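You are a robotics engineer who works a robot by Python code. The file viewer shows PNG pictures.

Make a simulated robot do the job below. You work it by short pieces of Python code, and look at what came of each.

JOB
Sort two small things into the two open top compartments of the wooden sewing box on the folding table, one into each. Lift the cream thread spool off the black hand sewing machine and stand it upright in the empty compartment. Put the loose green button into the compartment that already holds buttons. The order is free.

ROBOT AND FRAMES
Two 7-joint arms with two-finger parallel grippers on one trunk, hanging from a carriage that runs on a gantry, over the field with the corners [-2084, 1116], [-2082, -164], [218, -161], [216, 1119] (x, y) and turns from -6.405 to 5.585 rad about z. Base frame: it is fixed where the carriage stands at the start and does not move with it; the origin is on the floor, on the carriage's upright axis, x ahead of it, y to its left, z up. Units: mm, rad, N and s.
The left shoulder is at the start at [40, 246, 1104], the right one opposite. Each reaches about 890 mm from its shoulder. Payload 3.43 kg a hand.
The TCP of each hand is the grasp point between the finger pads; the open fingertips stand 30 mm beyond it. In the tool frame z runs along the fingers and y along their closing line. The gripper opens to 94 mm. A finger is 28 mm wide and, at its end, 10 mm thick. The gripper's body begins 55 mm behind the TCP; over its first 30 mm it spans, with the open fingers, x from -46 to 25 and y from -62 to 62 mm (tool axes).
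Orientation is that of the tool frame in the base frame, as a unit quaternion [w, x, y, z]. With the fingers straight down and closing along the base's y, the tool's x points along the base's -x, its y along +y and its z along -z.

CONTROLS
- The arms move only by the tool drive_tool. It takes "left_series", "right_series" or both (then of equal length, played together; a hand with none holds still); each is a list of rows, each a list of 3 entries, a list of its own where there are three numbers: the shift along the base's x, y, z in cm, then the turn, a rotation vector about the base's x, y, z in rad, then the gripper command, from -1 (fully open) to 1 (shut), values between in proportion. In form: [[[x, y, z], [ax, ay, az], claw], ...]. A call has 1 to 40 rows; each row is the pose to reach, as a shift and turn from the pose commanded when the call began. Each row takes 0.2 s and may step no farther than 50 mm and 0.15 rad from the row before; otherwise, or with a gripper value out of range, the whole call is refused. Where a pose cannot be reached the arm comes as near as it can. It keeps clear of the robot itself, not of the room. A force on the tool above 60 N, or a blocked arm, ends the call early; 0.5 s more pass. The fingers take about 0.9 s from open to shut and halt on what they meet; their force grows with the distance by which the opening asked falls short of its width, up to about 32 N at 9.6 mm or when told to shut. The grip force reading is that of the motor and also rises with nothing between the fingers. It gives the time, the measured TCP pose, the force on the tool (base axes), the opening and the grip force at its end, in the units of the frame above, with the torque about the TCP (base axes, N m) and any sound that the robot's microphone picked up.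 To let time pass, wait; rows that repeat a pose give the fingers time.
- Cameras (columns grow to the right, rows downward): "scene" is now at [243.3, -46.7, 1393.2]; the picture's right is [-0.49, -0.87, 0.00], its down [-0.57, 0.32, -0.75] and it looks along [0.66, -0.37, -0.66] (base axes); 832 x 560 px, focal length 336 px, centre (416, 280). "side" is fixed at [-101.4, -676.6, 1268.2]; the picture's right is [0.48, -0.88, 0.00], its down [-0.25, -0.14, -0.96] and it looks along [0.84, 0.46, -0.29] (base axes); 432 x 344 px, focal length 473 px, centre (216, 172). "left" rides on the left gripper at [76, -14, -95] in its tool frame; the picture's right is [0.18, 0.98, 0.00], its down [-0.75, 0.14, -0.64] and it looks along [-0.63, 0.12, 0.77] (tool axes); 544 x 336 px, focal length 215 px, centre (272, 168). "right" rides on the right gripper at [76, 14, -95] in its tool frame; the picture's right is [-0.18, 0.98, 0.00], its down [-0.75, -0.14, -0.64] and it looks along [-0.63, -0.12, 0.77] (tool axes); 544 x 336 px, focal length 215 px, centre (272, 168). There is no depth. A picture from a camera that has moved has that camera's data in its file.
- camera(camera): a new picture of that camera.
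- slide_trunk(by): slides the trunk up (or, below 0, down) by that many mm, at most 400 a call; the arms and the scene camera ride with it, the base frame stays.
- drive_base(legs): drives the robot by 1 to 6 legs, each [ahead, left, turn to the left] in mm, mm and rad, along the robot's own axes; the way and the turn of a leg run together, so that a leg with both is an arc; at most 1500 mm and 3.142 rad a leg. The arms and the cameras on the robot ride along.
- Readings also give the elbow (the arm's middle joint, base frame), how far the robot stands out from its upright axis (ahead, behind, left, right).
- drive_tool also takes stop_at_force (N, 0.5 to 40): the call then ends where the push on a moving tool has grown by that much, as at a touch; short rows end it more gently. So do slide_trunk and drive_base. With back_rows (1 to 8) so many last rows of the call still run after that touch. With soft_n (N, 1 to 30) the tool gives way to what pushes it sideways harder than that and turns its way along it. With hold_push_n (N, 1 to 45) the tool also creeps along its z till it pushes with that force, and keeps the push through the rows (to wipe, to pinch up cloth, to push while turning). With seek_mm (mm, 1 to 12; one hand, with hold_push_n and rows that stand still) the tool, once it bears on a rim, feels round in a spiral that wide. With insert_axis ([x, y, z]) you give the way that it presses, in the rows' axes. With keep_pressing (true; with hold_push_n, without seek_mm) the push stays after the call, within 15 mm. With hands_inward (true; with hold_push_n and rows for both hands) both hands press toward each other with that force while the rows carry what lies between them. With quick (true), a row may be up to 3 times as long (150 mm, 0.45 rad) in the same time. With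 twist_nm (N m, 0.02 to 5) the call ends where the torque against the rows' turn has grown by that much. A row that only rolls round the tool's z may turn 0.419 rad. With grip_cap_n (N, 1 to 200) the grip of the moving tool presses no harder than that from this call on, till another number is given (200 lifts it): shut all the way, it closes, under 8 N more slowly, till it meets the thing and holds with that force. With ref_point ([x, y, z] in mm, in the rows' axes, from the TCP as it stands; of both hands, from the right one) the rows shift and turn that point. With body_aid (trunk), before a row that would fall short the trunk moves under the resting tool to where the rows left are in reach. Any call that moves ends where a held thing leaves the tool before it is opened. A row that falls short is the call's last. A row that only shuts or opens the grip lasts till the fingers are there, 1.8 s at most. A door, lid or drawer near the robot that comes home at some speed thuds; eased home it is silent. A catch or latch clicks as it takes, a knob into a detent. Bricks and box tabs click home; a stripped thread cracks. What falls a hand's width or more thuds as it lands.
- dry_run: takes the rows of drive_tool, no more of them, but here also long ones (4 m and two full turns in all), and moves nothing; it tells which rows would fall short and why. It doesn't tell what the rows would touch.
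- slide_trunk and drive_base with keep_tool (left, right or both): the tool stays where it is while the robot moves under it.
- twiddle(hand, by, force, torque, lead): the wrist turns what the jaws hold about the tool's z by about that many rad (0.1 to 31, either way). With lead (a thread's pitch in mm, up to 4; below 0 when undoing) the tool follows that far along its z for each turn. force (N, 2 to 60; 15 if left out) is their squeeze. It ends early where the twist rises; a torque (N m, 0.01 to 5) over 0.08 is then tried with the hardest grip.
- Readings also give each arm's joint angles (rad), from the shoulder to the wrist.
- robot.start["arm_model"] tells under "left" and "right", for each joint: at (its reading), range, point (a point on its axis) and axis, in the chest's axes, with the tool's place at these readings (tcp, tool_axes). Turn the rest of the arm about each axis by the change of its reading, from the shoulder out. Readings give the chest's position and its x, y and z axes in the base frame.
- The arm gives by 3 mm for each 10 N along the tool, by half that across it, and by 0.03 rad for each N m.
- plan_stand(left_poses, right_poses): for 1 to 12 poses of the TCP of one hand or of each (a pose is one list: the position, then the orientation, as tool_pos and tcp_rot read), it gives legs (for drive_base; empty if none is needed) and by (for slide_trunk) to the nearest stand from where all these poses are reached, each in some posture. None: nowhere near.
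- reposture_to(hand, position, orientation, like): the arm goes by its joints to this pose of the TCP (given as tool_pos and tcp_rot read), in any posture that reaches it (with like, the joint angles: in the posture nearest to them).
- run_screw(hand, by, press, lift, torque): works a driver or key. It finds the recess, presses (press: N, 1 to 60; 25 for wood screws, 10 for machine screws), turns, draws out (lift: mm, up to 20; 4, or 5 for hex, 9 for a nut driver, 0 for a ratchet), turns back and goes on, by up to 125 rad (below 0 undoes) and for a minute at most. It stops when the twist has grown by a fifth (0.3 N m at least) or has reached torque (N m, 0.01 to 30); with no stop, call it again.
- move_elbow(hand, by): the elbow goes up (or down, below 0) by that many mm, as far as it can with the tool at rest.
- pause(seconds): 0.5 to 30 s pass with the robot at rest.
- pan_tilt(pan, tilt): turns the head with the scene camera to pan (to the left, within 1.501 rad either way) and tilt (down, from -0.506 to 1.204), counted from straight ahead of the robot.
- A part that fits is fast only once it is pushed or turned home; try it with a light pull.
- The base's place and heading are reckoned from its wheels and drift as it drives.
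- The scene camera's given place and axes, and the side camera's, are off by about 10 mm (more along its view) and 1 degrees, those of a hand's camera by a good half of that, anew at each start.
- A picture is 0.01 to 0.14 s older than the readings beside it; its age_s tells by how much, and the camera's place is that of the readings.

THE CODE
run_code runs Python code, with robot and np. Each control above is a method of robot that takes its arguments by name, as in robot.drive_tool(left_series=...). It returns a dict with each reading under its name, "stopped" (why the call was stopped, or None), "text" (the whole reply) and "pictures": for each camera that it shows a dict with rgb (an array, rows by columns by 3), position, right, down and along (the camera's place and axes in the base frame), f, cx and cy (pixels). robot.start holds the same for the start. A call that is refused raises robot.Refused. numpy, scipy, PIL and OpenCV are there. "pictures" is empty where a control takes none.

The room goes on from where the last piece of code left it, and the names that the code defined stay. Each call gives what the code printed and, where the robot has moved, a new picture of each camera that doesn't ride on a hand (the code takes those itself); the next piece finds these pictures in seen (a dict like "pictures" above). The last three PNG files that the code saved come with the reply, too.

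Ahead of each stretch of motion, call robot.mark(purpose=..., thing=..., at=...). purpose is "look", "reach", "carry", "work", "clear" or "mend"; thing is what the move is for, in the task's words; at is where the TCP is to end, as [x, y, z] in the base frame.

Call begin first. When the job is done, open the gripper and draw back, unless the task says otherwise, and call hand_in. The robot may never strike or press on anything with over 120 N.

Request:
begin()

```text
The code runs in /workdir/runs/start0.
clock: 0.0
left_tool_pos: [317.8, 41.0, 1120.1]
left_tcp_rot: [0.0, -0.002, 1.0, -0.001]
left_wrist_force: [0.3, -0.2, -0.1]
left_torque: [0.01, 0.02, 0.02]
left_finger_gap: 94.1
left_gripper_force: 0.0
left_joint angles: [2.447, 0.351, -1.583, 2.004, -1.459, 0.866, -3.011]
left_elbow: [251.9, 335.5, 1354.7]
right_tool_pos: [341.4, -364.1, 1106.1]
right_tcp_rot: [0.0, 0.0, 1.0, 0.0]
right_wrist_force: [-0.2, 0.6, 0.9]
right_torque: [-0.01, -0.01, 0.0]
right_finger_gap: 93.9
right_gripper_force: 0.0
right_joint angles: [0.017, 2.339, 0.428, 2.11, -1.436, 0.859, 2.34]
right_elbow: [62.7, -482.0, 1348.8]
trunk travel left (down, up): [-497.0, 284.0]
robot x, y, heading: [1.0, 0.1, -0.0]
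stands out: [396.0, 94.0, 390.0, 565.0]
chest position: [-0.2, -0.9, 1104.9]
chest axes: [[1.0, 0.0, 0.0], [0.0, 1.0, 0.0], [0.0, 0.0, 1.0]]
head pan, tilt: [-0.511, 0.719]
at 0 s; pictures: scene, side
```

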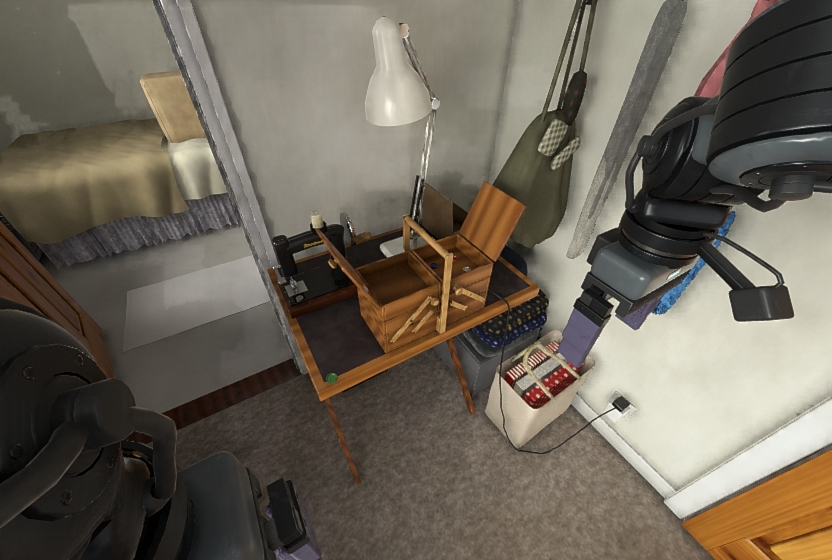

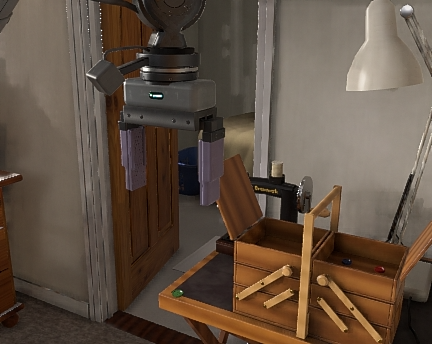

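```python
from PIL import Image
import json
s=robot.start
print(s.keys())
for k,p in s['pictures'].items():
    print(k,{a:b for a,b in p.items() if a!='rgb'})
print(s['arm_model'])
def crop(p,box,name,sc=4):
    im=Image.fromarray(np.asarray(p['rgb']).astype(np.uint8)).crop(box)
    im=im.resize((im.width*sc,im.height*sc),Image.LANCZOS); im.save(name)
crop(s['pictures']['scene'],(250,160,560,420),'a.png',4)
crop(s['pictures']['side'],(150,130,432,344),'b.png',4)
```

```text
dict_keys(['stopped', 'text', 'clock', 'left_tool_pos', 'left_tcp_rot', 'left_wrist_force', 'left_torque', 'left_finger_gap', 'left_gripper_force', 'left_joint angles', 'left_elbow', 'right_tool_pos', 'right_tcp_rot', 'right_wrist_force', 'right_torque', 'right_finger_gap', 'right_gripper_force', 'right_joint angles', 'right_elbow', 'trunk travel left (down, up)', 'robot x, y, heading', 'stands out', 'chest position', 'chest axes', 'head pan, tilt', 'pictures', 'arm_model'])
scene {'position': array([ 243.3,  -46.7, 1393.2]), 'right': array([-0.4891, -0.8722,  0.    ]), 'down': array([-0.5747,  0.3223, -0.7522]), 'along': array([ 0.6561, -0.3679, -0.6589]), 'f': 335.9, 'cx': 416.0, 'cy': 280.0, 'age_s': 0.052}
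right {'position': array([ 265.6, -348.5, 1201.6]), 'right': array([0.1851, 0.9827, 0.0013]), 'down': array([ 0.7532, -0.1427,  0.6421]), 'along': array([ 0.6312, -0.1178, -0.7666]), 'f': 215.4, 'cx': 272.0, 'cy': 168.0, 'age_s': 0.024}
left {'position': array([ 240.9,   26.3, 1215.1]), 'right': array([-0.188 ,  0.9822,  0.    ]), 'down': array([0.7523, 0.144 , 0.6428]), 'along': array([ 0.6314,  0.1208, -0.766 ]), 'f': 215.4, 'cx': 272.0, 'cy': 168.0, 'age_s': 0.054}
side {'position': array([-101.4, -676.6, 1268.2]), 'right': array([ 0.4815, -0.8764,  0.    ]), 'down': array([-0.2544, -0.1398, -0.9569]), 'along': array([ 0.8387,  0.4608, -0.2903]), 'f': 472.6, 'cx': 216.0, 'cy': 172.0, 'age_s': 0.049}
{'left': {'at': [2.44765, 0.35116, -1.58371, 2.00451, -1.45997, 0.86603, -3.00999], 'range': [[-1.15192, 2.96706], [-0.40143, 2.56563], [-2.56563, 2.56563], [0.03491, 2.51327], [-1.46608, 1.46608], [-2.00713, 2.00713], [-3.00197, 3.00197]], 'point': [[40.0, 173.2, 0.0], [40.0, 246.2, 0.0], [101.0, 281.1, 73.4], [250.6, 333.4, 252.6], [258.3, 48.7, 256.4], [317.4, 41.1, 205.8], [317.5, 41.0, 150.8]], 'axis': [[0.0, -1.0, 0.0], [-0.7688, 0.0, 0.6395], [-0.6005, -0.344, -0.7218], [0.7659, 0.0121, -0.6429], [-0.6415, 0.0824, -0.7627], [0.1282, 0.9917, -0.0007], [-0.0013, 0.0009, 1.0]], 'slides': [False, False, False, False, False, False, False], 'tcp': [317.7, 40.9, 15.8], 'tool_axes': [[-1.0, -0.0031, -0.0013], [-0.0031, 1.0, -0.0009], [0.0013, -0.0009, -1.0]]}, 'right': {'at': [0.01676, 2.33822, 0.42743, 2.10993, -1.43693, 0.858, 2.34031], 'range': [[-1.15192, 2.96706], [-0.40143, 2.56563], [-2.56563, 2.56563], [0.03491, 2.51327], [-1.46608, 1.46608], [-2.00713, 2.00713], [-3.00197, 3.00197]], 'point': [[40.0, -173.2, 0.0], [40.0, -246.2, 0.0], [38.8, -319.3, 70.6], [64.4, -481.0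, 245.0], [300.1, -321.3, 244.0], [341.2, -363.8, 192.9], [341.2, -363.8, 137.9]], 'axis': [[0.0, -1.0, 0.0], [-0.9999, 0.0, -0.0168], [-0.0116, -0.7197, 0.6942], [-0.4254, 0.6318, 0.648], [0.4545, -0.47, 0.7567], [0.7188, 0.6952, -0.0001], [0.0, -0.0001, -1.0]], 'slides': [False, False, False, False, False, False, False], 'tcp': [341.2, -363.8, 2.9], 'tool_axes': [[-1.0, 0.0009, 0.0], [0.0009, 1.0, -0.0001], [0.0, -0.0001, -1.0]]}}
at 0 s; pictures: a.png, b.png
```

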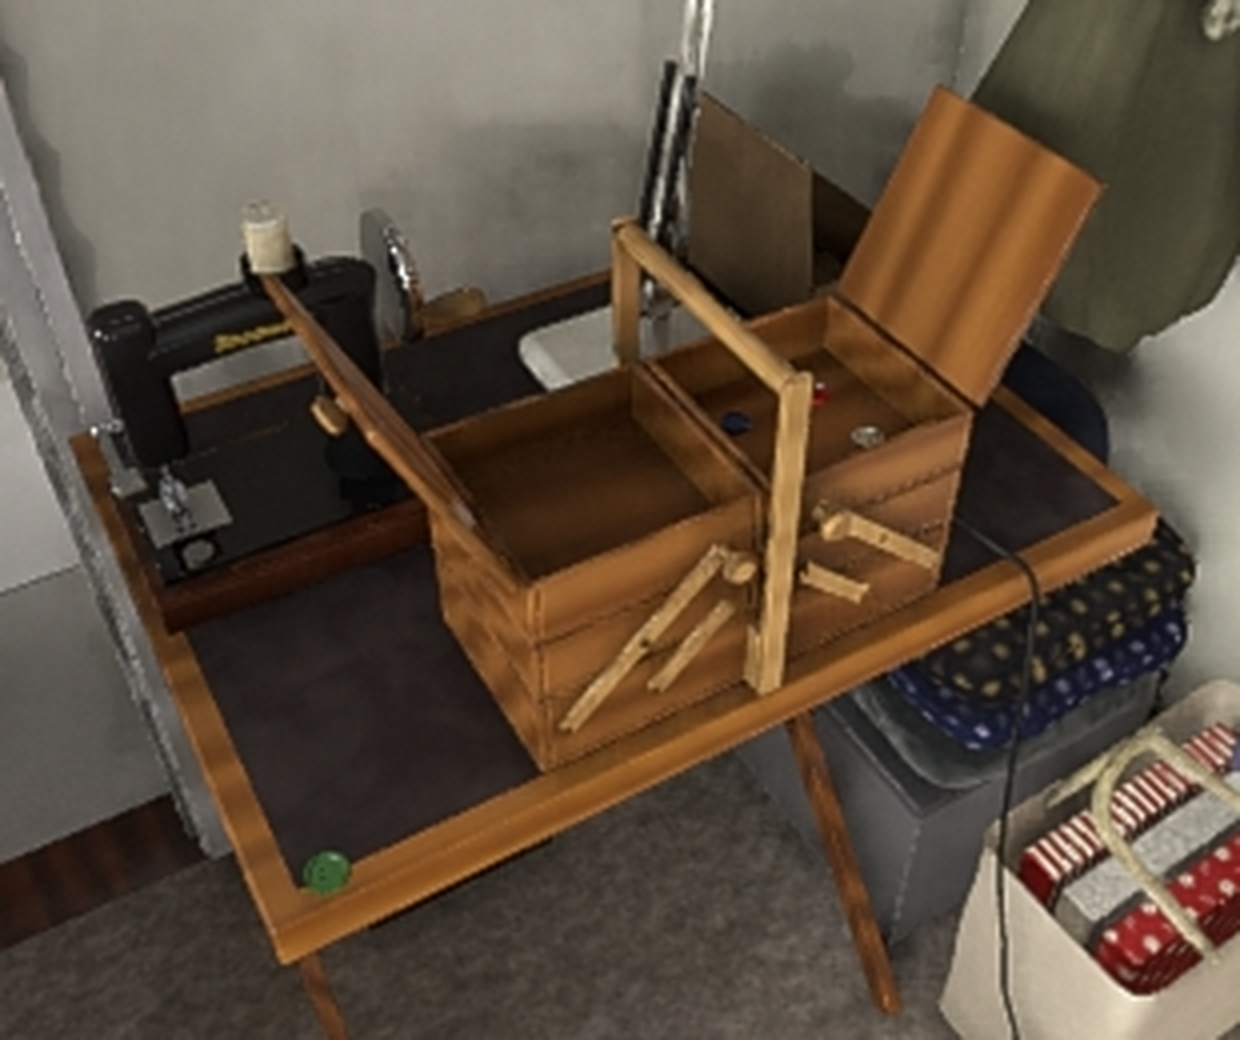

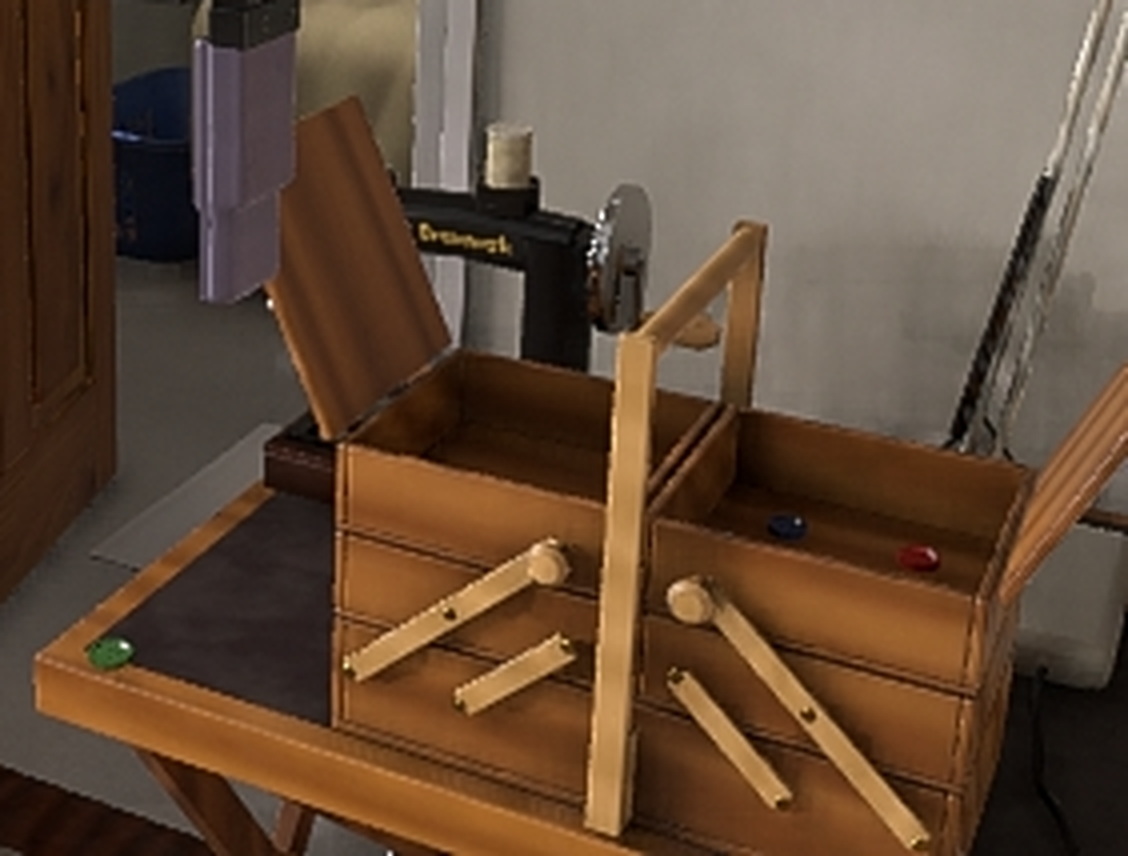

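```python
P0=s['pictures']
def ray(p,u,v):
    d=np.array(p['along'])+np.array(p['right'])*(u-p['cx'])/p['f']+np.array(p['down'])*(v-p['cy'])/p['f']
    return np.array(p['position'],float),d/np.linalg.norm(d)
def tri(obs):
    A=np.zeros((3,3));b=np.zeros(3);R=[ray(*o) for o in obs]
    for o,d in R:
        M=np.eye(3)-np.outer(d,d);A+=M;b+=M@o
    x=np.linalg.solve(A,b)
    return x.round(1),[round(float(np.linalg.norm(np.cross(x-o,d))),1) for o,d in R]
def proj(p,x):
    d=np.array(x,float)-p['position'];z=d@p['along']
    return np.array([p['cx']+p['f']*(d@p['right'])/z,p['cy']+p['f']*(d@p['down'])/z])
def onz(p,u,v,z):
    o,d=ray(p,u,v);return (o+d*(z-o[2])/d[2]).round(1)
A=lambda x,y:(P0['scene'],250+x/4,160+y/4)
B=lambda x,y:(P0['side'],150+x/4,130+y/4)
pts={'button':((326,872),(110,652)),'spooltop':((263,212),(509,128)),'spoolbot':((272,265),(507,183)),
'tablecorner':((277,930),(37,658)),'boxFLtop':((533,587),(340,445)),'boxFLbot':((545,770),(336,724)),'boxBLtop':((428,436),(460,352)),
'boxFRtop':((970,410),(985,596)),'boxBRtop':((835,295),(1033,468)),'handleF':((797,378),(638,338)),'handleB':((625,222),(752,225)),'blue':((736,423),(786,526)),'red':((817,394),(919,558)),'lidLF':((365,435),(268,285)),'lidLB':((265,278),(357,96)),'handlebot':((765,692),(605,835))}
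for k,(a,b) in pts.items(): print(k,tri([A(*a),B(*b)]))
crop(P0['left'],(0,0,544,336),'a.png',2)
crop(P0['right'],(0,0,544,336),'b.png',2)
```

```text
button (array([766.4, -92.3, 638.1]), [2.4, 2.4])
spooltop (array([1112.1, -209. ,  908.7]), [2.1, 2.1])
spoolbot (array([1113.8, -207.7,  866.1]), [0.8, 0.8])
tablecorner (array([744.2, -52.7, 634.2]), [2.7, 2.7])
boxFLtop (array([ 767. , -250.6,  816.3]), [3.6, 3.6])
boxFLbot (array([ 771. , -248.7,  634.5]), [3.6, 3.6])
boxBLtop (array([ 936.2, -250.9,  811.2]), [3.7, 3.7])
boxFRtop (array([ 779.9, -591.7,  809.3]), [4.0, 4.0])
boxBRtop (array([ 945.3, -592.2,  807.9]), [5.1, 5.1])
handleF (array([ 752.5, -420.8,  918.7]), [3.3, 3.3])
handleB (array([ 965.6, -420.5,  914.3]), [2.6, 2.6])
blue (array([ 893.1, -471.7,  765. ]), [4.4, 4.4])
red (array([ 894.1, -544.7,  763.6]), [4.7, 4.7])
lidLF (array([ 832.2, -180.1,  892.6]), [20.7, 20.7])
lidLB (array([ 941.5, -170.5,  964.3]), [0.3, 0.3])
handlebot (array([ 758.1, -419.3,  628.1]), [5.1, 5.1])
at 0 s; pictures: a.png, b.png
```

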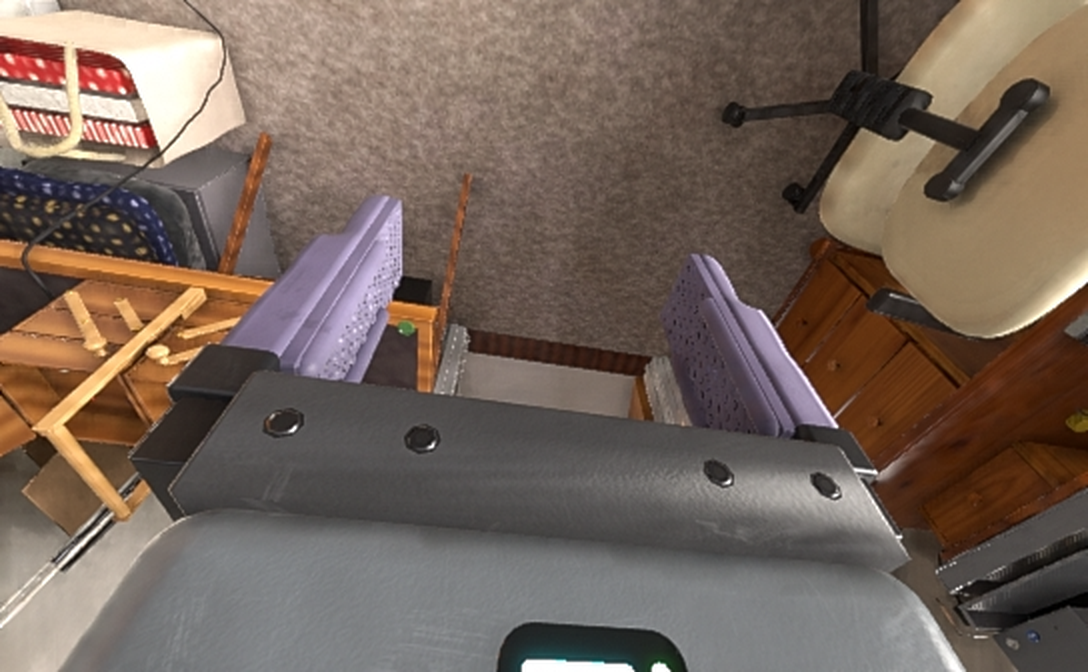

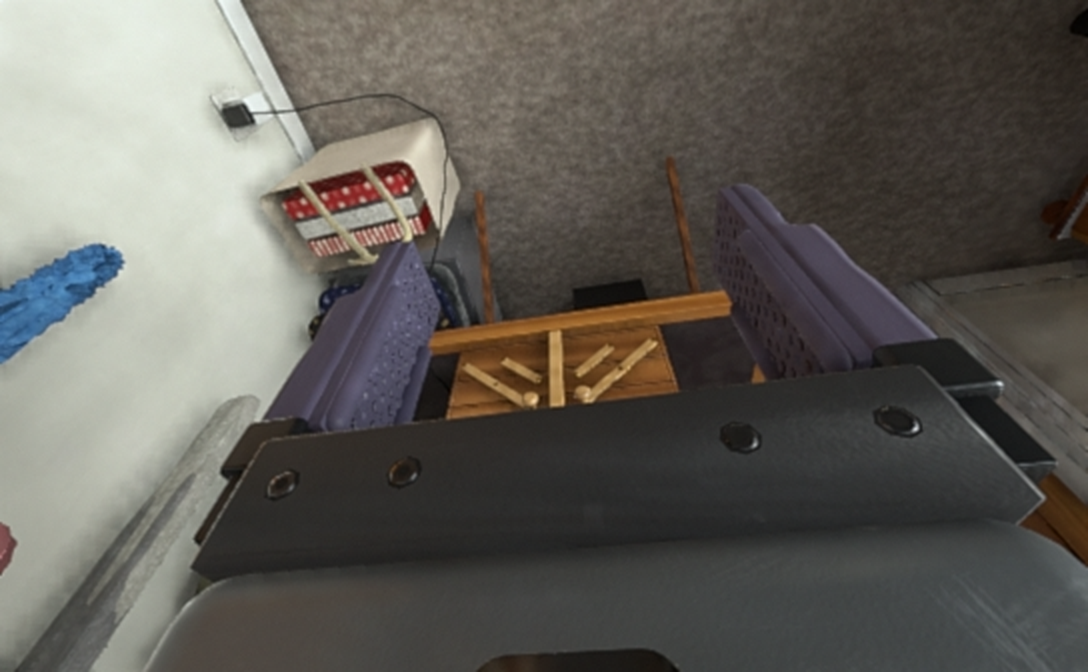

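```python
S=P0['scene'];D=P0['side']
print('lamp rim centre',tri([(S,397,113),(D,386,85)]))
print('lamp top',tri([(S,386,19),(D,381,0)]))
print('lamp joint',tri([(S,404,30),(D,407,11)]))
for n,uv in {'doorframe foot':(303,374),'rightwall foot':(680,520),'rightwall foot2':(585,415),'leg L':(358,483),'leg R':(473,413)}.items(): print(n,onz(S,*uv,0))
for n,uv in {'tableBL':(268,270),'tableFR':(539,288),'tableFL':(319,392)}.items(): print(n,onz(S,*uv,634))
print('left cam button', tri([(S,331.5,378),(D,177.5,293),(P0['left'],203,164)]))
a=Image.fromarray(S['rgb']).crop((295,200,345,245)).resize((600,540),Image.BICUBIC)
b=Image.fromarray(D['rgb']).crop((252,150,302,195)).resize((600,540),Image.BICUBIC)
c=Image.fromarray(S['rgb']).crop((308,358,358,403)).resize((600,540),Image.BICUBIC)
d=Image.fromarray(D['rgb']).crop((155,272,205,317)).resize((600,540),Image.BICUBIC)
im=Image.new('RGB',(1200,1080));im.paste(a,(0,0));im.paste(b,(600,0));im.paste(c,(0,540));im.paste(d,(600,540));im.save('a.png')
crop(S,(0,0,832,560),'b.png',2)
```

```text
lamp rim centre (array([1118.7, -479.1, 1136.3]), [0.4, 0.4])
lamp top (array([1103.4, -451.7, 1334.5]), [2.9, 2.9])
lamp joint (array([1125.9, -508.2, 1310.6]), [3.3, 3.3])
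doorframe foot [1300.6  -21.5    0. ]
rightwall foot [   81.5 -1005.3     0. ]
rightwall foot2 [  502.8 -1028.2     0. ]
leg L [735.3 -74.9   0. ]
leg R [ 746.5 -612.1    0. ]
tableBL [1303.3  -38.6  634. ]
tableFR [ 763. -809.  634.]
tableFL [748.8 -53.8 634. ]
left cam button (array([ 744.5, -104.8,  653. ]), [17.1, 1.2, 16.3])
at 0 s; pictures: a.png, b.png
```

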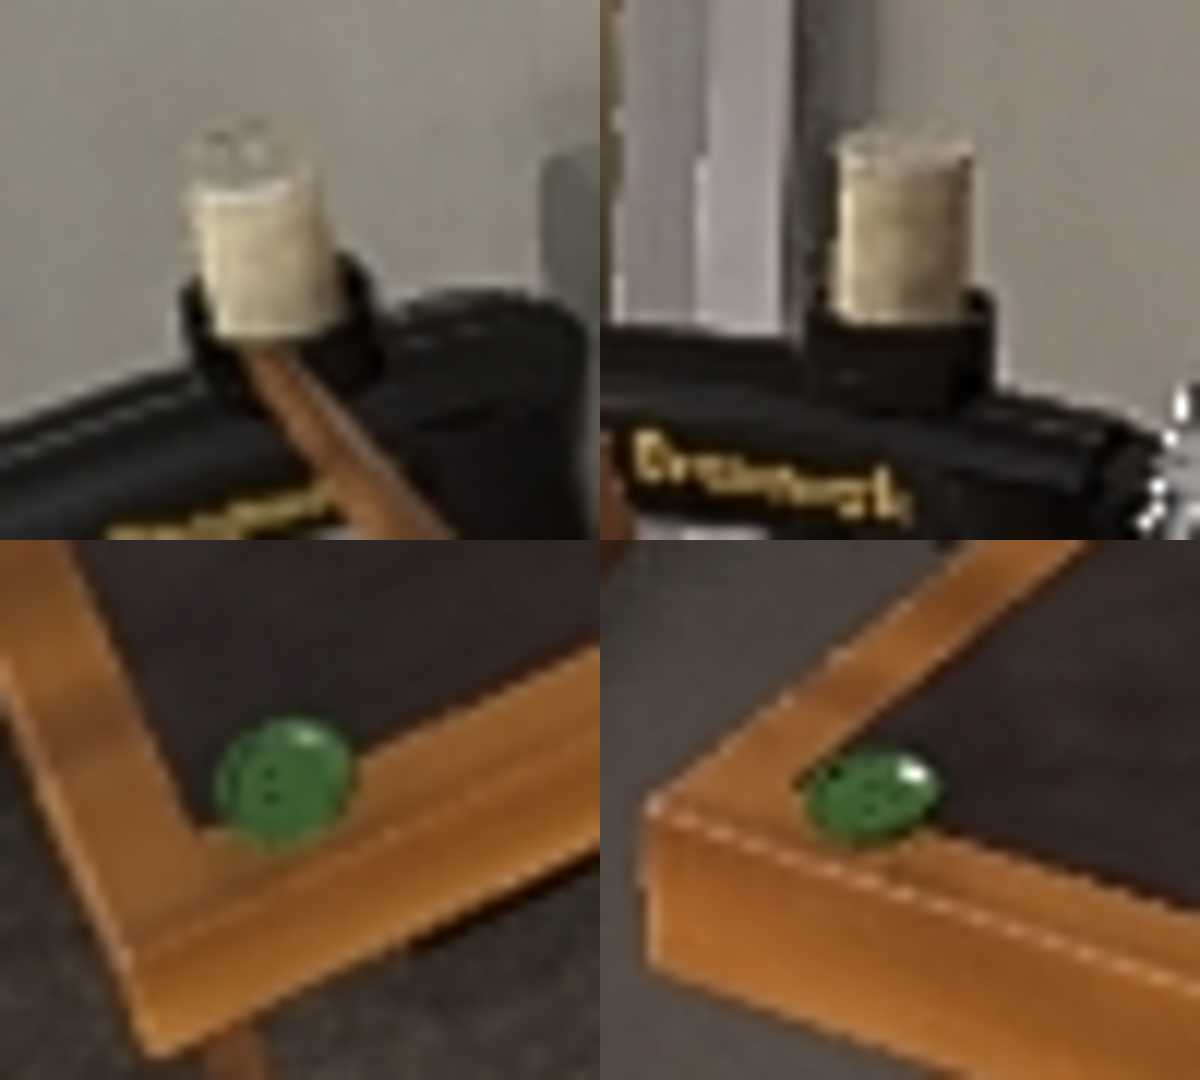

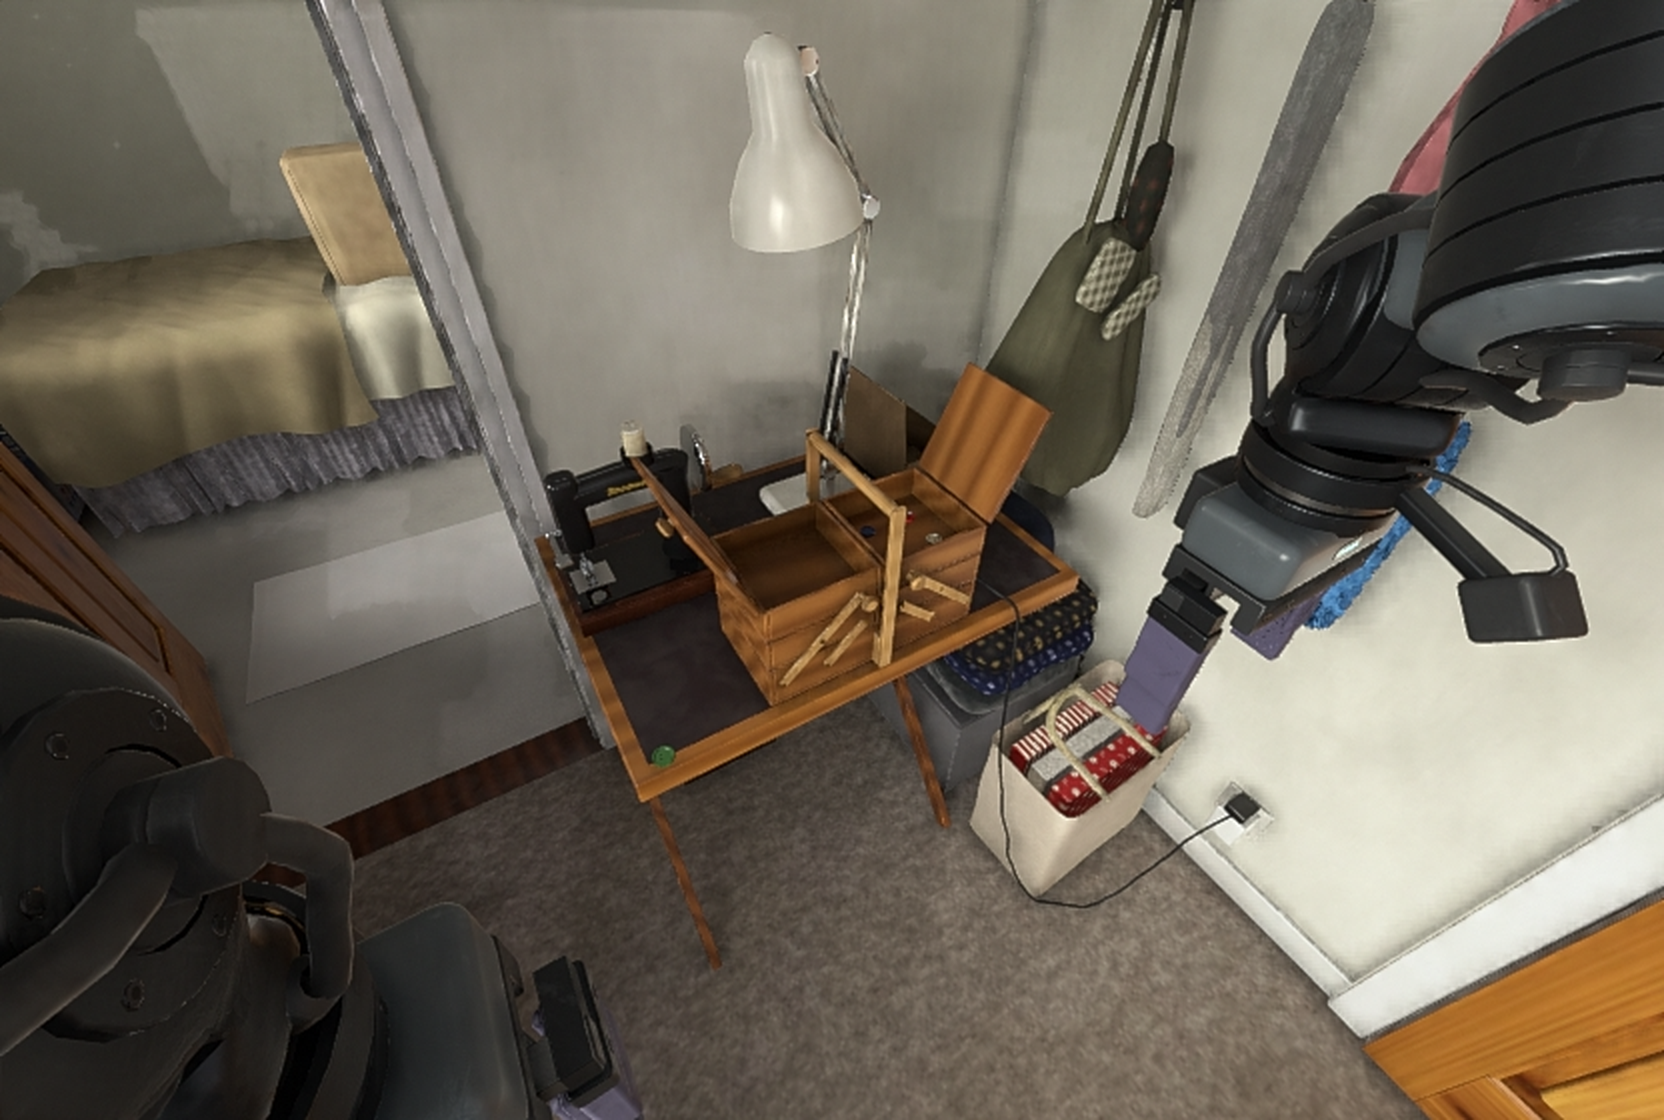

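```python
from scipy.spatial.transform import Rotation as Ro, Slerp
Rdown=Ro.from_matrix(np.diag([-1.,1,-1]))
def ori(yaw=0,tilt=0): return Ro.from_rotvec([0,0,yaw])*Ro.from_rotvec([0,-tilt,0])*Rdown
def q(R): x,y,z,w=R.as_quat(); return [float(w),float(x),float(y),float(z)]
def fromq(a): return Ro.from_quat([a[1],a[2],a[3],a[0]])
print('white',onz(S,466.7,269,764))
for t in (0,0.2,0.35,0.5):
    poses=[[766,-92,665]+q(ori()),[835,-515,795]+q(ori()),[1112,-208,905]+q(ori(0,t)),[1112,-208,990]+q(ori(0,t)),[855,-322,812]+q(ori(0,t))]
    for h in('left','right'):
        try:
            r=robot.plan_stand(**{h+'_poses':poses}); print(t,h,r['text'] if r else r)
        except Exception as e: print(t,h,'ERR',e)
```

```text
white [ 839.6 -552.7  764. ]
0 left legs: [[218.2, -157.8, 0.0], [0.0, 0.0, -1.571]]
by: 0.0
0 right legs: [[218.1, -75.2, 0.0], [0.0, 0.0, 1.047]]
by: 0.0
0.2 left legs: [[218.2, -157.8, 0.0], [0.0, 0.0, -1.571]]
by: 0.0
0.2 right legs: [[218.1, -75.2, 0.0], [0.0, 0.0, 1.047]]
by: 0.0
0.35 left legs: [[218.2, -157.8, 0.0], [0.0, 0.0, -1.571]]
by: 0.0
0.35 right legs: [[218.1, -75.2, 0.0], [0.0, 0.0, 1.047]]
by: 0.0
0.5 left legs: [[218.1, -75.2, 0.0], [0.0, 0.0, -1.571]]
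by: 0.0
0.5 right legs: [[218.1, -75.2, 0.0], [0.0, 0.0, 1.047]]
by: 0.0
at 0 s; pictures: scene, side
```

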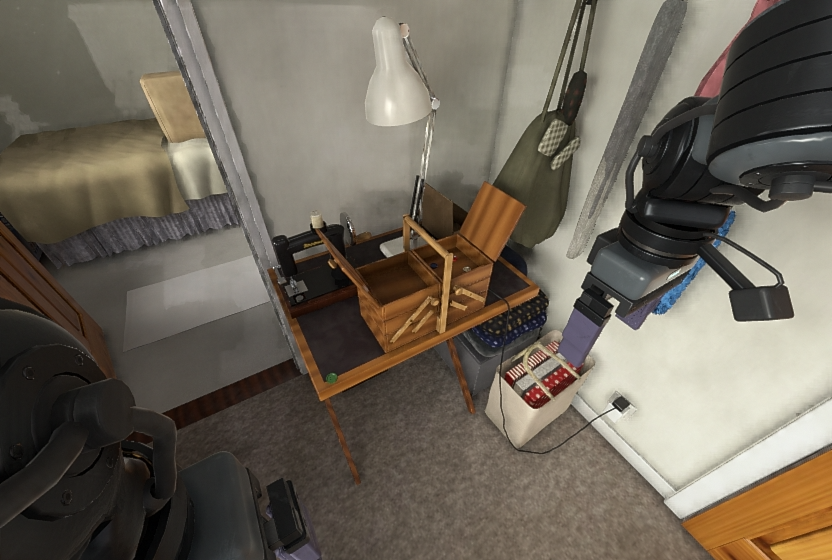

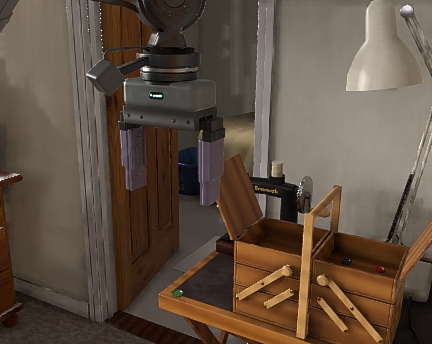

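```python
from scipy.optimize import least_squares
M=s['arm_model']['right']
def fk(qq,M=M):
    R=np.eye(3);t=np.zeros(3);pts=[]
    for i in range(7):
        p=np.array(M['point'][i]);a=np.array(M['axis'][i]);a=a/np.linalg.norm(a)
        pts.append(R@p+t)
        Ri=Ro.from_rotvec(a*(qq[i]-M['at'][i])).as_matrix()
        t=t+R@(p-Ri@p);R=R@Ri
    return R@np.array(M['tcp'])+t,R@np.array(M['tool_axes']).T,pts
def tolocal(p,R,st):
    Z=Ro.from_rotvec([0,0,-st[2]]);return Z.apply(np.array(p,float)-[st[0],st[1],0]),Z*R
way=[([766,-92,760],ori()),([766,-92,665],ori()),([700,-92,900],ori()),([660,-300,920],ori()),([680,-515,920],ori()),([835,-515,900],ori()),([835,-515,795],ori()),([835,-515,1000],ori()),([1000,-300,1030],ori()),([1112,-208,990],ori()),([1112,-208,905],ori()),([1112,-208,1000],ori()),([855,-322,950],ori()),([855,-322,812],ori())]
p0=np.array(s['right_tool_pos']);R0=fromq(s['right_tcp_rot'])
for st in [(212,-75,1.047),(212,-20,1.15),(212,-120,0.95)]:
    rows=[]
    for p,R in way:
        pl,Rl=tolocal(p,R,st)
        rows.append([((pl-p0)/10).tolist(),(Rl*R0.inv()).as_rotvec().tolist(),-1])
    r=robot.dry_run(right_series=rows);print(st,r['text'])
print(r.keys())
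```

```text
(212, -75, 1.047) right hand would fall short: row 3, 4, 5, 6, 7 (row 3: joint 5, 7 at its end (1 is at the shoulder); short by 164.0 mm and 0.0 rad; another posture of the arm reaches the last pose; with body_aid the robot looks for a place from which the rows are in reach)
(212, -20, 1.15) right hand would fall short: row 3, 4, 5, 6, 7, 8, 9 (row 3: joint 4, 7 at its end (1 is at the shoulder); short by 57.0 mm and 0.0 rad; another posture of the arm reaches the last pose; with body_aid the robot looks for a place from which the rows are in reach)
(212, -120, 0.95) right hand would fall short: row 1, 2, 3, 4, 5, 6, 7, 8, 9, 10, 11, 12, 13, 14 (row 1: joint 5, 7 at its end (1 is at the shoulder); short by 96.0 mm and 0.262 rad; another posture of the arm reaches the last pose; with body_aid the robot looks for a place from which the rows are in reach)
dict_keys(['stopped', 'text', 'right hand would fall short', 'pictures'])
at 0 s; pictures: scene, side
```

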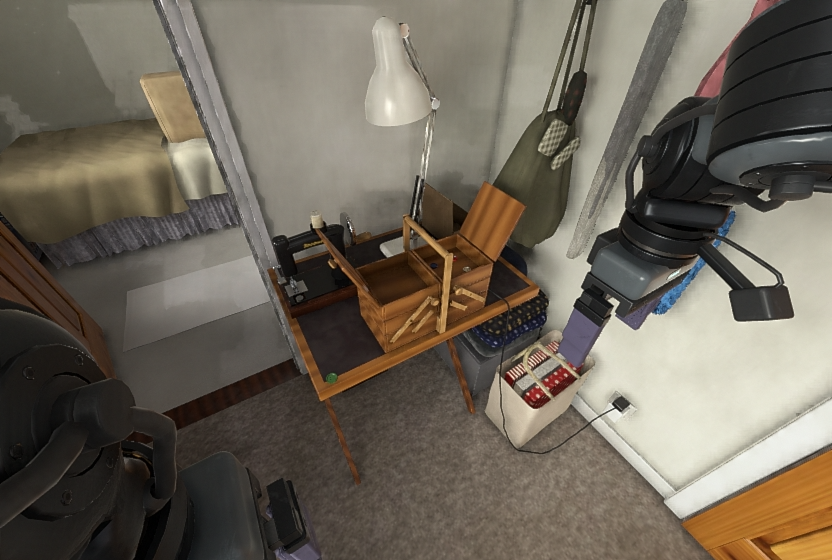

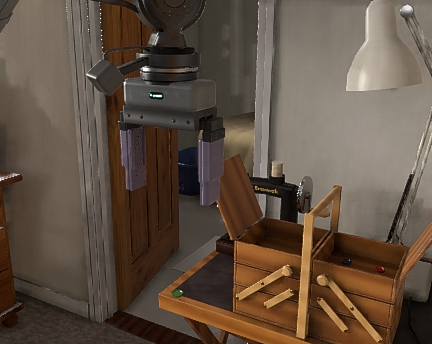

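```python
Y=np.pi
way=[([740,-50,900],ori(Y-0.5)),([766,-92,760],ori(Y)),([766,-92,665],ori(Y)),([766,-70,800],ori(Y)),([780,-90,1030],ori(Y)),([820,-300,1040],ori(Y)),([835,-515,990],ori(Y)),([835,-515,795],ori(Y)),([835,-515,1000],ori(Y)),([950,-330,1020],ori(Y)),([1112,-208,1000],ori(Y)),([1112,-208,905],ori(Y)),([1112,-208,1000],ori(Y)),([855,-322,950],ori(Y)),([855,-322,812],ori(Y))]
for st in [(212,-75,1.047),(212,-20,1.15),(212,-120,0.95),(212,-75,1.2),(212,-40,1.0)]:
    rows=[]
    for p,R in way:
        pl,Rl=tolocal(p,R,st)
        rows.append([((pl-p0)/10).tolist(),(Rl*R0.inv()).as_rotvec().tolist(),-1])
    r=robot.dry_run(right_series=rows);print(st,r['text'])
    # reach margin at spool
    for dx in (15,30,45):
        rows2=rows[:10]
        for z in (1000,905):
            pl,Rl=tolocal([1112+dx,-208,z],ori(Y),st); rows2=rows2+[[((pl-p0)/10).tolist(),(Rl*R0.inv()).as_rotvec().tolist(),-1]]
        print('   ',dx,robot.dry_run(right_series=rows2)['text'])
```

```text
(212, -75, 1.047) every row is in reach
    15 every row is in reach
    30 every row is in reach
    45 right hand would fall short: row 11, 12 (row 11: the arm is stretched; short by 18.0 mm and 0.0 rad; no clear posture reaches the last pose from here; it does with the tool turned by [-0.454, -0.262, 0.0] rad about the base axes; with body_aid the robot looks for a place from which the rows are in reach)
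(212, -20, 1.15) right hand would fall short: row 6, 7, 8, 9, 10 (row 6: joint 2, 5 at its end (1 is at the shoulder); short by 142.0 mm and 0.0 rad; another posture of the arm reaches the last pose; with body_aid the robot looks for a place from which the rows are in reach)
    15 right hand would fall short: row 6, 7, 8, 9, 10 (row 6: joint 2, 5 at its end (1 is at the shoulder); short by 142.0 mm and 0.0 rad; another posture of the arm reaches the last pose; with body_aid the robot looks for a place from which the rows are in reach)
    30 right hand would fall short: row 6, 7, 8, 9, 10, 11 (row 6: joint 2, 5 at its end (1 is at the shoulder); short by 142.0 mm and 0.0 rad; another posture of the arm reaches the last pose; with body_aid the robot looks for a place from which the rows are in reach)
    45 right hand would fall short: row 6, 7, 8, 9, 10, 11, 12 (row 6: joint 2, 5 at its end (1 is at the shoulder); short by 142.0 mm and 0.0 rad; no clear posture reaches the last pose from here; it does with the tool turned by [-0.471, -0.209, 0.0] rad about the base axes; with body_aid the robot looks for a place from which the rows are in reach)
(212, -120, 0.95) every row is in reach
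    15 every row is in reach
    30 right hand would fall short: row 11, 12 (row 11: joint 1 at its end (1 is at the shoulder); short by 10.0 mm and 0.0 rad; no clear posture reaches the last pose from here; it does with the tool turned by [-0.087, -0.524, 0.0] rad about the base axes; with body_aid the robot looks for a place from which the rows are in reach)
    45 right hand would fall short: row 11, 12 (row 11: joint 1 at its end (1 is at the shoulder); short by 29.0 mm and 0.0 rad; no clear posture reaches the last pose from here; it does with the tool turned by [-0.419, -0.297, 0.0] rad about the base axes; with body_aid the robot looks for a place from which the rows are in reach)
(212, -75, 1.2) right hand would fall short: row 6, 7, 8, 9, 10 (row 6: joint 2, 5 at its end (1 is at the shoulder); short by 118.0 mm and 0.0 rad; another posture of the arm reaches the last pose; with body_aid the robot looks for a place from which the rows are in reach)
    15 right hand would fall short: row 6, 7, 8, 9, 10 (row 6: joint 2, 5 at its end (1 is at the shoulder); short by 118.0 mm and 0.0 rad; another posture of the arm reaches the last pose; with body_aid the robot looks for a place from which the rows are in reach)
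    30 right hand would fall short: row 6, 7, 8, 9, 10 (row 6: joint 2, 5 at its end (1 is at the shoulder); short by 118.0 mm and 0.0 rad; another posture of the arm reaches the last pose; with body_aid the robot looks for a place from which the rows are in reach)
    45 right hand would fall short: row 6, 7, 8, 9, 10, 11, 12 (row 6: joint 2, 5 at its end (1 is at the shoulder); short by 118.0 mm and 0.0 rad; no clear posture reaches the last pose from here; it does with the tool turned by [-0.209, -0.471, 0.0] rad about the base axes; with body_aid the robot looks for a place from which the rows are in reach)
(212, -40, 1.0) every row is in reach
    15 every row is in reach
    30 right hand would fall short: row 11, 12 (row 11: joint 1 at its end (1 is at the shoulder); short by 7.0 mm and 0.0 rad; no clear posture reaches the last pose from here; it does with the tool turned by [-0.105, -0.506, 0.0] rad about the base axes; with body_aid the robot looks for a place from which the rows are in reach)
    45 right hand would fall short: row 11, 12 (row 11: the arm is stretched; short by 27.0 mm and 0.0 rad; no clear posture reaches the last pose from here; it does with the tool turned by [-0.436, -0.279, 0.0] rad about the base axes; with body_aid the robot looks for a place from which the rows are in reach)
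at 0 s; pictures: scene, side
```

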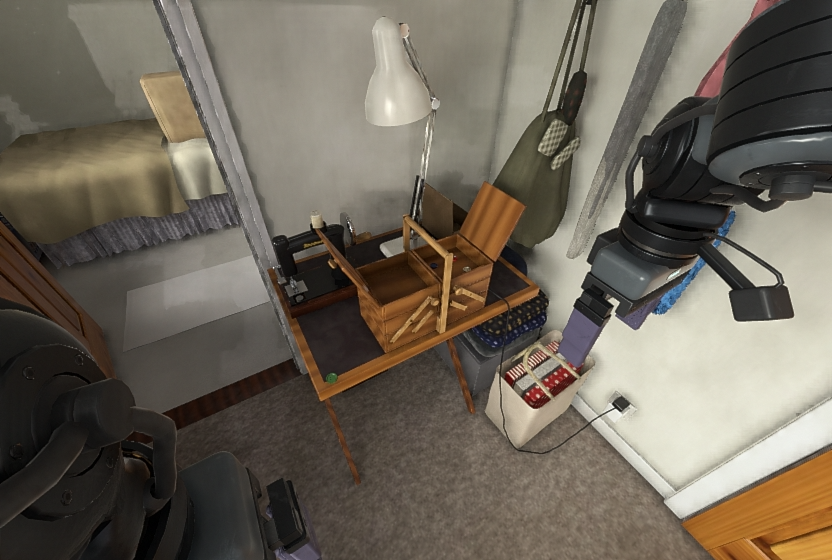

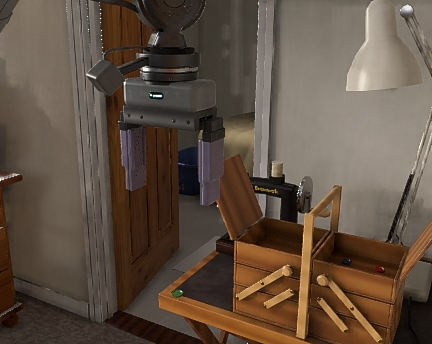

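```python
lo=np.array(M['range'])[:,0];hi=np.array(M['range'])[:,1]
def ik(pl,Rl,q0,zc=1104.9):
    def f(x):
        t,R,_=fk(x)
        return np.r_[(t+[0,0,zc]-pl),300*(Ro.from_matrix(R)*Rl.inv()).as_rotvec(),10*(x-q0)]
    r=least_squares(f,np.clip(q0,lo+1e-4,hi-1e-4),bounds=(lo,hi));return r.x,np.linalg.norm(r.fun[:6])
st=(212,-70,1.0)
Z=Ro.from_rotvec([0,0,st[2]])
lid=np.array([[x,-250+80*t,812+152*t] for x in np.linspace(767,941,12) for t in np.linspace(0,1,12)])
qq=np.array(M['at']);pp,RR=p0,R0
print('hand after drive',Z.apply(p0)+[st[0],st[1],0])
for p,R in way:
    pl,Rl=tolocal(p,R,st);sl=Slerp([0,1],Ro.concatenate([RR,Rl]))
    for t in np.linspace(0,1,12)[1:]:
        qq,e=ik(pp+(pl-pp)*t,sl(t),qq)
    pp,RR=pl,Rl
    _,_,pts=fk(qq);W=[(Z.apply(a)+[st[0],st[1],1104.9]).round() for a in pts]
    seg=np.vstack([np.linspace(W[i],W[i+1],10) for i in (3,4,5)])
    print(p,qq.round(2),round(e,1),'elbow',W[3],'j5',W[4],'lid dist',np.linalg.norm(seg[:,None]-lid[None],axis=2).min().round())
```

```text
hand after drive [ 702.83879279   20.55412465 1106.1       ]
[740, -50, 900] [ 0.14  1.99 -0.18  2.33 -1.26  0.28  0.66] 0.2 elbow [ 709. -328. 1241.] j5 [ 719.  -53. 1165.] lid dist 142.0
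[766, -92, 760] [ 0.02  1.86 -0.54  2.18 -0.99 -0.04 -0.05] 0.0 elbow [ 732. -326. 1186.] j5 [ 769.  -92. 1028.] lid dist 78.0
[766, -92, 665] [-0.08  1.57 -0.53  2.   -1.01 -0.24 -0.21] 0.0 elbow [ 740. -331. 1085.] j5 [784. -96. 931.] lid dist 19.0
[766, -70, 800] [ 0.08  1.83 -0.41  2.2  -1.16  0.02  0.  ] 0.0 elbow [ 731. -329. 1182.] j5 [ 764.  -70. 1068.] lid dist 100.0
[780, -90, 1030] [ 0.36  2.26 -0.22  2.16 -1.36  0.64 -0.12] 0.1 elbow [ 641. -352. 1311.] j5 [ 734.  -84. 1283.] lid dist 216.0
[820, -300, 1040] [ 0.69  2.5  -0.85  1.94 -1.38  0.65 -0.82] 0.1 elbow [ 546. -414. 1317.] j5 [ 788. -266. 1292.] lid dist 248.0
[835, -515, 990] [ 0.72  2.48 -1.38  1.46 -1.23  0.67 -1.4 ] 0.1 elbow [ 550. -429. 1295.] j5 [ 827. -467. 1241.] lid dist 380.0
[835, -515, 795] [ 1.04  2.28 -1.8   1.48 -0.95  0.39 -1.28] 0.0 elbow [ 580. -465. 1198.] j5 [ 827. -487. 1057.] lid dist 290.0
[835, -515, 1000] [ 0.7   2.49 -1.37  1.45 -1.24  0.7  -1.41] 0.1 elbow [ 550. -425. 1301.] j5 [ 827. -465. 1250.] lid dist 385.0
[950, -330, 1020] [ 0.32  2.25 -0.81  1.35 -1.34  0.71 -1.09] 0.1 elbow [ 651. -354. 1298.] j5 [ 926. -285. 1269.] lid dist 249.0
[1112, -208, 1000] [-0.95  2.24 -0.41  0.47 -0.75  1.43 -0.71] 0.6 elbow [ 768. -167. 1198.] j5 [1052. -158. 1201.] lid dist 234.0
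[1112, -208, 905] [-1.04  2.15 -0.2   0.57 -0.72  1.2  -0.67] 0.0 elbow [ 775. -179. 1170.] j5 [1055. -163. 1123.] lid dist 176.0
[1112, -208, 1000] [-0.95  2.24 -0.42  0.47 -0.74  1.44 -0.7 ] 0.1 elbow [ 768. -167. 1198.] j5 [1053. -158. 1200.] lid dist 234.0
[855, -322, 950] [ 0.54  2.44 -1.1   1.9  -1.    0.57 -0.75] 0.1 elbow [ 583. -393. 1318.] j5 [ 824. -293. 1206.] lid dist 194.0
[855, -322, 812] [ 0.59  2.2  -1.36  1.88 -0.81  0.31 -0.7 ] 0.0 elbow [ 637. -404. 1254.] j5 [ 837. -307. 1076.] lid dist 127.0
at 0 s; pictures: none, as the robot has not moved
```

```python
def sim(st,way,q0=None,zc=1104.9,show=False):
    Z=Ro.from_rotvec([0,0,st[2]]);qq=np.array(M['at']) if q0 is None else np.array(q0)
    t,R,_=fk(qq);pp=t+[0,0,zc];RR=Ro.from_matrix(R)
    for p,R in way:
        pl,Rl=tolocal(p,R,st);sl=Slerp([0,1],Ro.concatenate([RR,Rl]))
        for t in np.linspace(0,1,9)[1:]: qq,e=ik(pp+(pl-pp)*t,sl(t),qq,zc)
        pp,RR=pl,Rl
        _,_,pts=fk(qq);W=[(Z.apply(a)+[st[0],st[1],zc]).round() for a in pts]
        seg=np.vstack([np.linspace(W[i],W[i+1],15) for i in (3,4,5)])
        d=np.linalg.norm(seg[:,None]-lid[None],axis=2).min().round()
        if show: print(p,qq.round(2),round(e,1),W[3],W[4],d)
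    return qq.round(2),round(e,1),W[3],W[4],d
wb=[([766,-92,780],ori(Y)),([766,-92,665],ori(Y))]
for st in [(0,0,0.7),(0,0,1.0),(0,60,1.0),(0,120,1.0),(50,150,1.0),(100,200,1.0),(0,100,0.7),(212,300,1.0)]:
    rows=[]
    for p,R in wb:
        pl,Rl=tolocal(p,R,st);rows.append([((pl-p0)/10).tolist(),(Rl*R0.inv()).as_rotvec().tolist(),-1])
    print(st,sim(st,wb),robot.dry_run(right_series=rows)['text'][:60])
print('chair',onz(P0['left'],410,110,480),onz(P0['left'],470,92,680),onz(P0['left'],543,60,1000))
```

```text
(0, 0, 0.7) (array([-1.15,  2.46, -0.04,  1.37, -0.22,  0.47, -0.07]), np.float64(51.8), array([ 520., -165., 1183.]), array([ 689., -107.,  961.]), np.float64(93.0)) right hand would fall short: row 2 (row 2: joint 1, 2 at its
(0, 0, 1.0) (array([-1.09,  1.96,  0.02,  1.28, -0.51,  0.43, -0.37]), np.float64(0.1), array([ 562., -162., 1136.]), array([735., -80., 926.]), np.float64(97.0)) every row is in reach
(0, 60, 1.0) (array([-0.93,  1.8 , -0.05,  1.25, -0.63,  0.4 , -0.58]), np.float64(0.4), array([ 550., -151., 1125.]), array([740., -75., 927.]), np.float64(100.0)) every row is in reach
(0, 120, 1.0) (array([-0.14,  1.6 , -0.61,  1.14, -0.88,  0.31, -0.9 ]), np.float64(0.4), array([ 527., -142., 1092.]), array([750., -73., 929.]), np.float64(101.0)) every row is in reach
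(50, 150, 1.0) (array([ 0.21,  1.76, -1.21,  1.41, -0.59,  0.32, -0.7 ]), np.float64(0.0), array([ 565., -129., 1142.]), array([747., -76., 929.]), np.float64(98.0)) every row is in reach
(100, 200, 1.0) (array([ 0.47,  1.87, -1.61,  1.55, -0.46,  0.28, -0.72]), np.float64(0.0), array([ 592., -107., 1165.]), array([750., -78., 930.]), np.float64(96.0)) every row is in reach
(0, 100, 0.7) (array([-1.15,  2.28, -0.06,  1.3 , -0.27,  0.49, -0.28]), np.float64(35.7), array([ 518., -124., 1165.]), array([699., -91., 948.]), np.float64(102.0)) right hand would fall short: row 2 (row 2: joint 1 at its en
(212, 300, 1.0) (array([ 1.08,  2.17, -2.19,  1.7 , -0.52,  0.16, -1.05]), np.float64(0.0), array([ 603.,  -91., 1170.]), array([760., -81., 932.]), np.float64(91.0)) every row is in reach
chair [482.3 583.1 480. ] [345.  550.6 680. ] [ 244.4  280.1 1000. ]
at 0 s; pictures: scene, side
```

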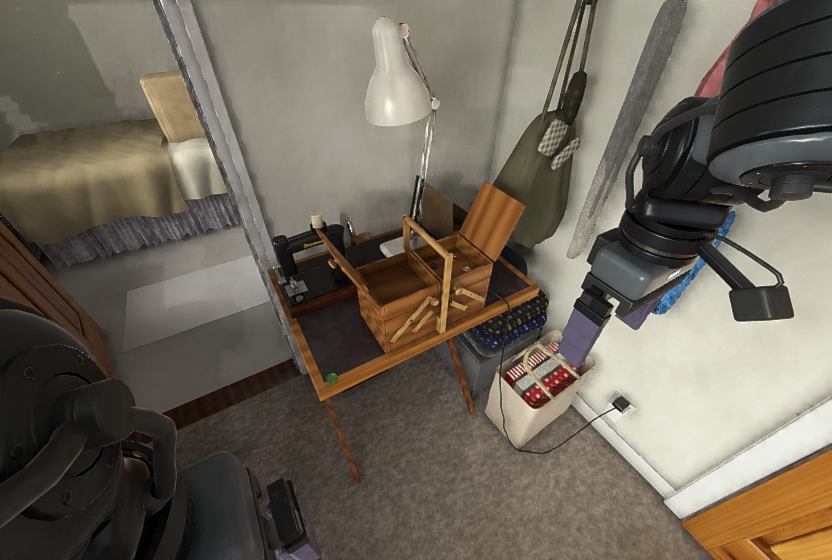

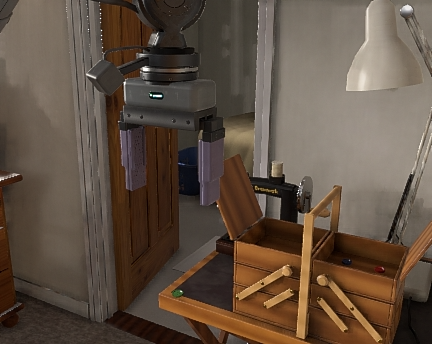

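```python
stB=(212,-70,1.03)
for stA in [(25,70,1.03),(58,50,1.03)]:
    print(sim(stA,wb))
    w=[(stA,[766,-92,780]),(stA,[766,-92,665]),(stA,[745,-85,800]),(stA,[660,-80,1030]),(stB,[835,-400,1030]),(stB,[835,-515,990]),(stB,[835,-515,795]),(stB,[835,-515,990]),(stB,[900,-350,1020]),(stB,[1112,-208,1000]),(stB,[1125,-208,905]),(stB,[1125,-208,1000]),(stB,[855,-322,950]),(stB,[855,-322,812])]
    rows=[]
    for st,p in w:
        pl,Rl=tolocal(p,ori(Y),st);rows.append([((pl-p0)/10).tolist(),(Rl*R0.inv()).as_rotvec().tolist(),-1])
    print(robot.dry_run(right_series=rows)['text'])
```

```text
(array([-0.02,  1.67, -0.8 ,  1.34, -0.78,  0.26, -0.7 ]), np.float64(0.1), array([ 559., -178., 1116.]), array([750., -79., 930.]), np.float64(89.0))
every row is in reach
(array([ 0.07,  1.72, -0.91,  1.51, -0.74,  0.19, -0.59]), np.float64(0.0), array([ 589., -202., 1132.]), array([754., -84., 932.]), np.float64(78.0))
every row is in reach
at 0 s; pictures: scene, side
```

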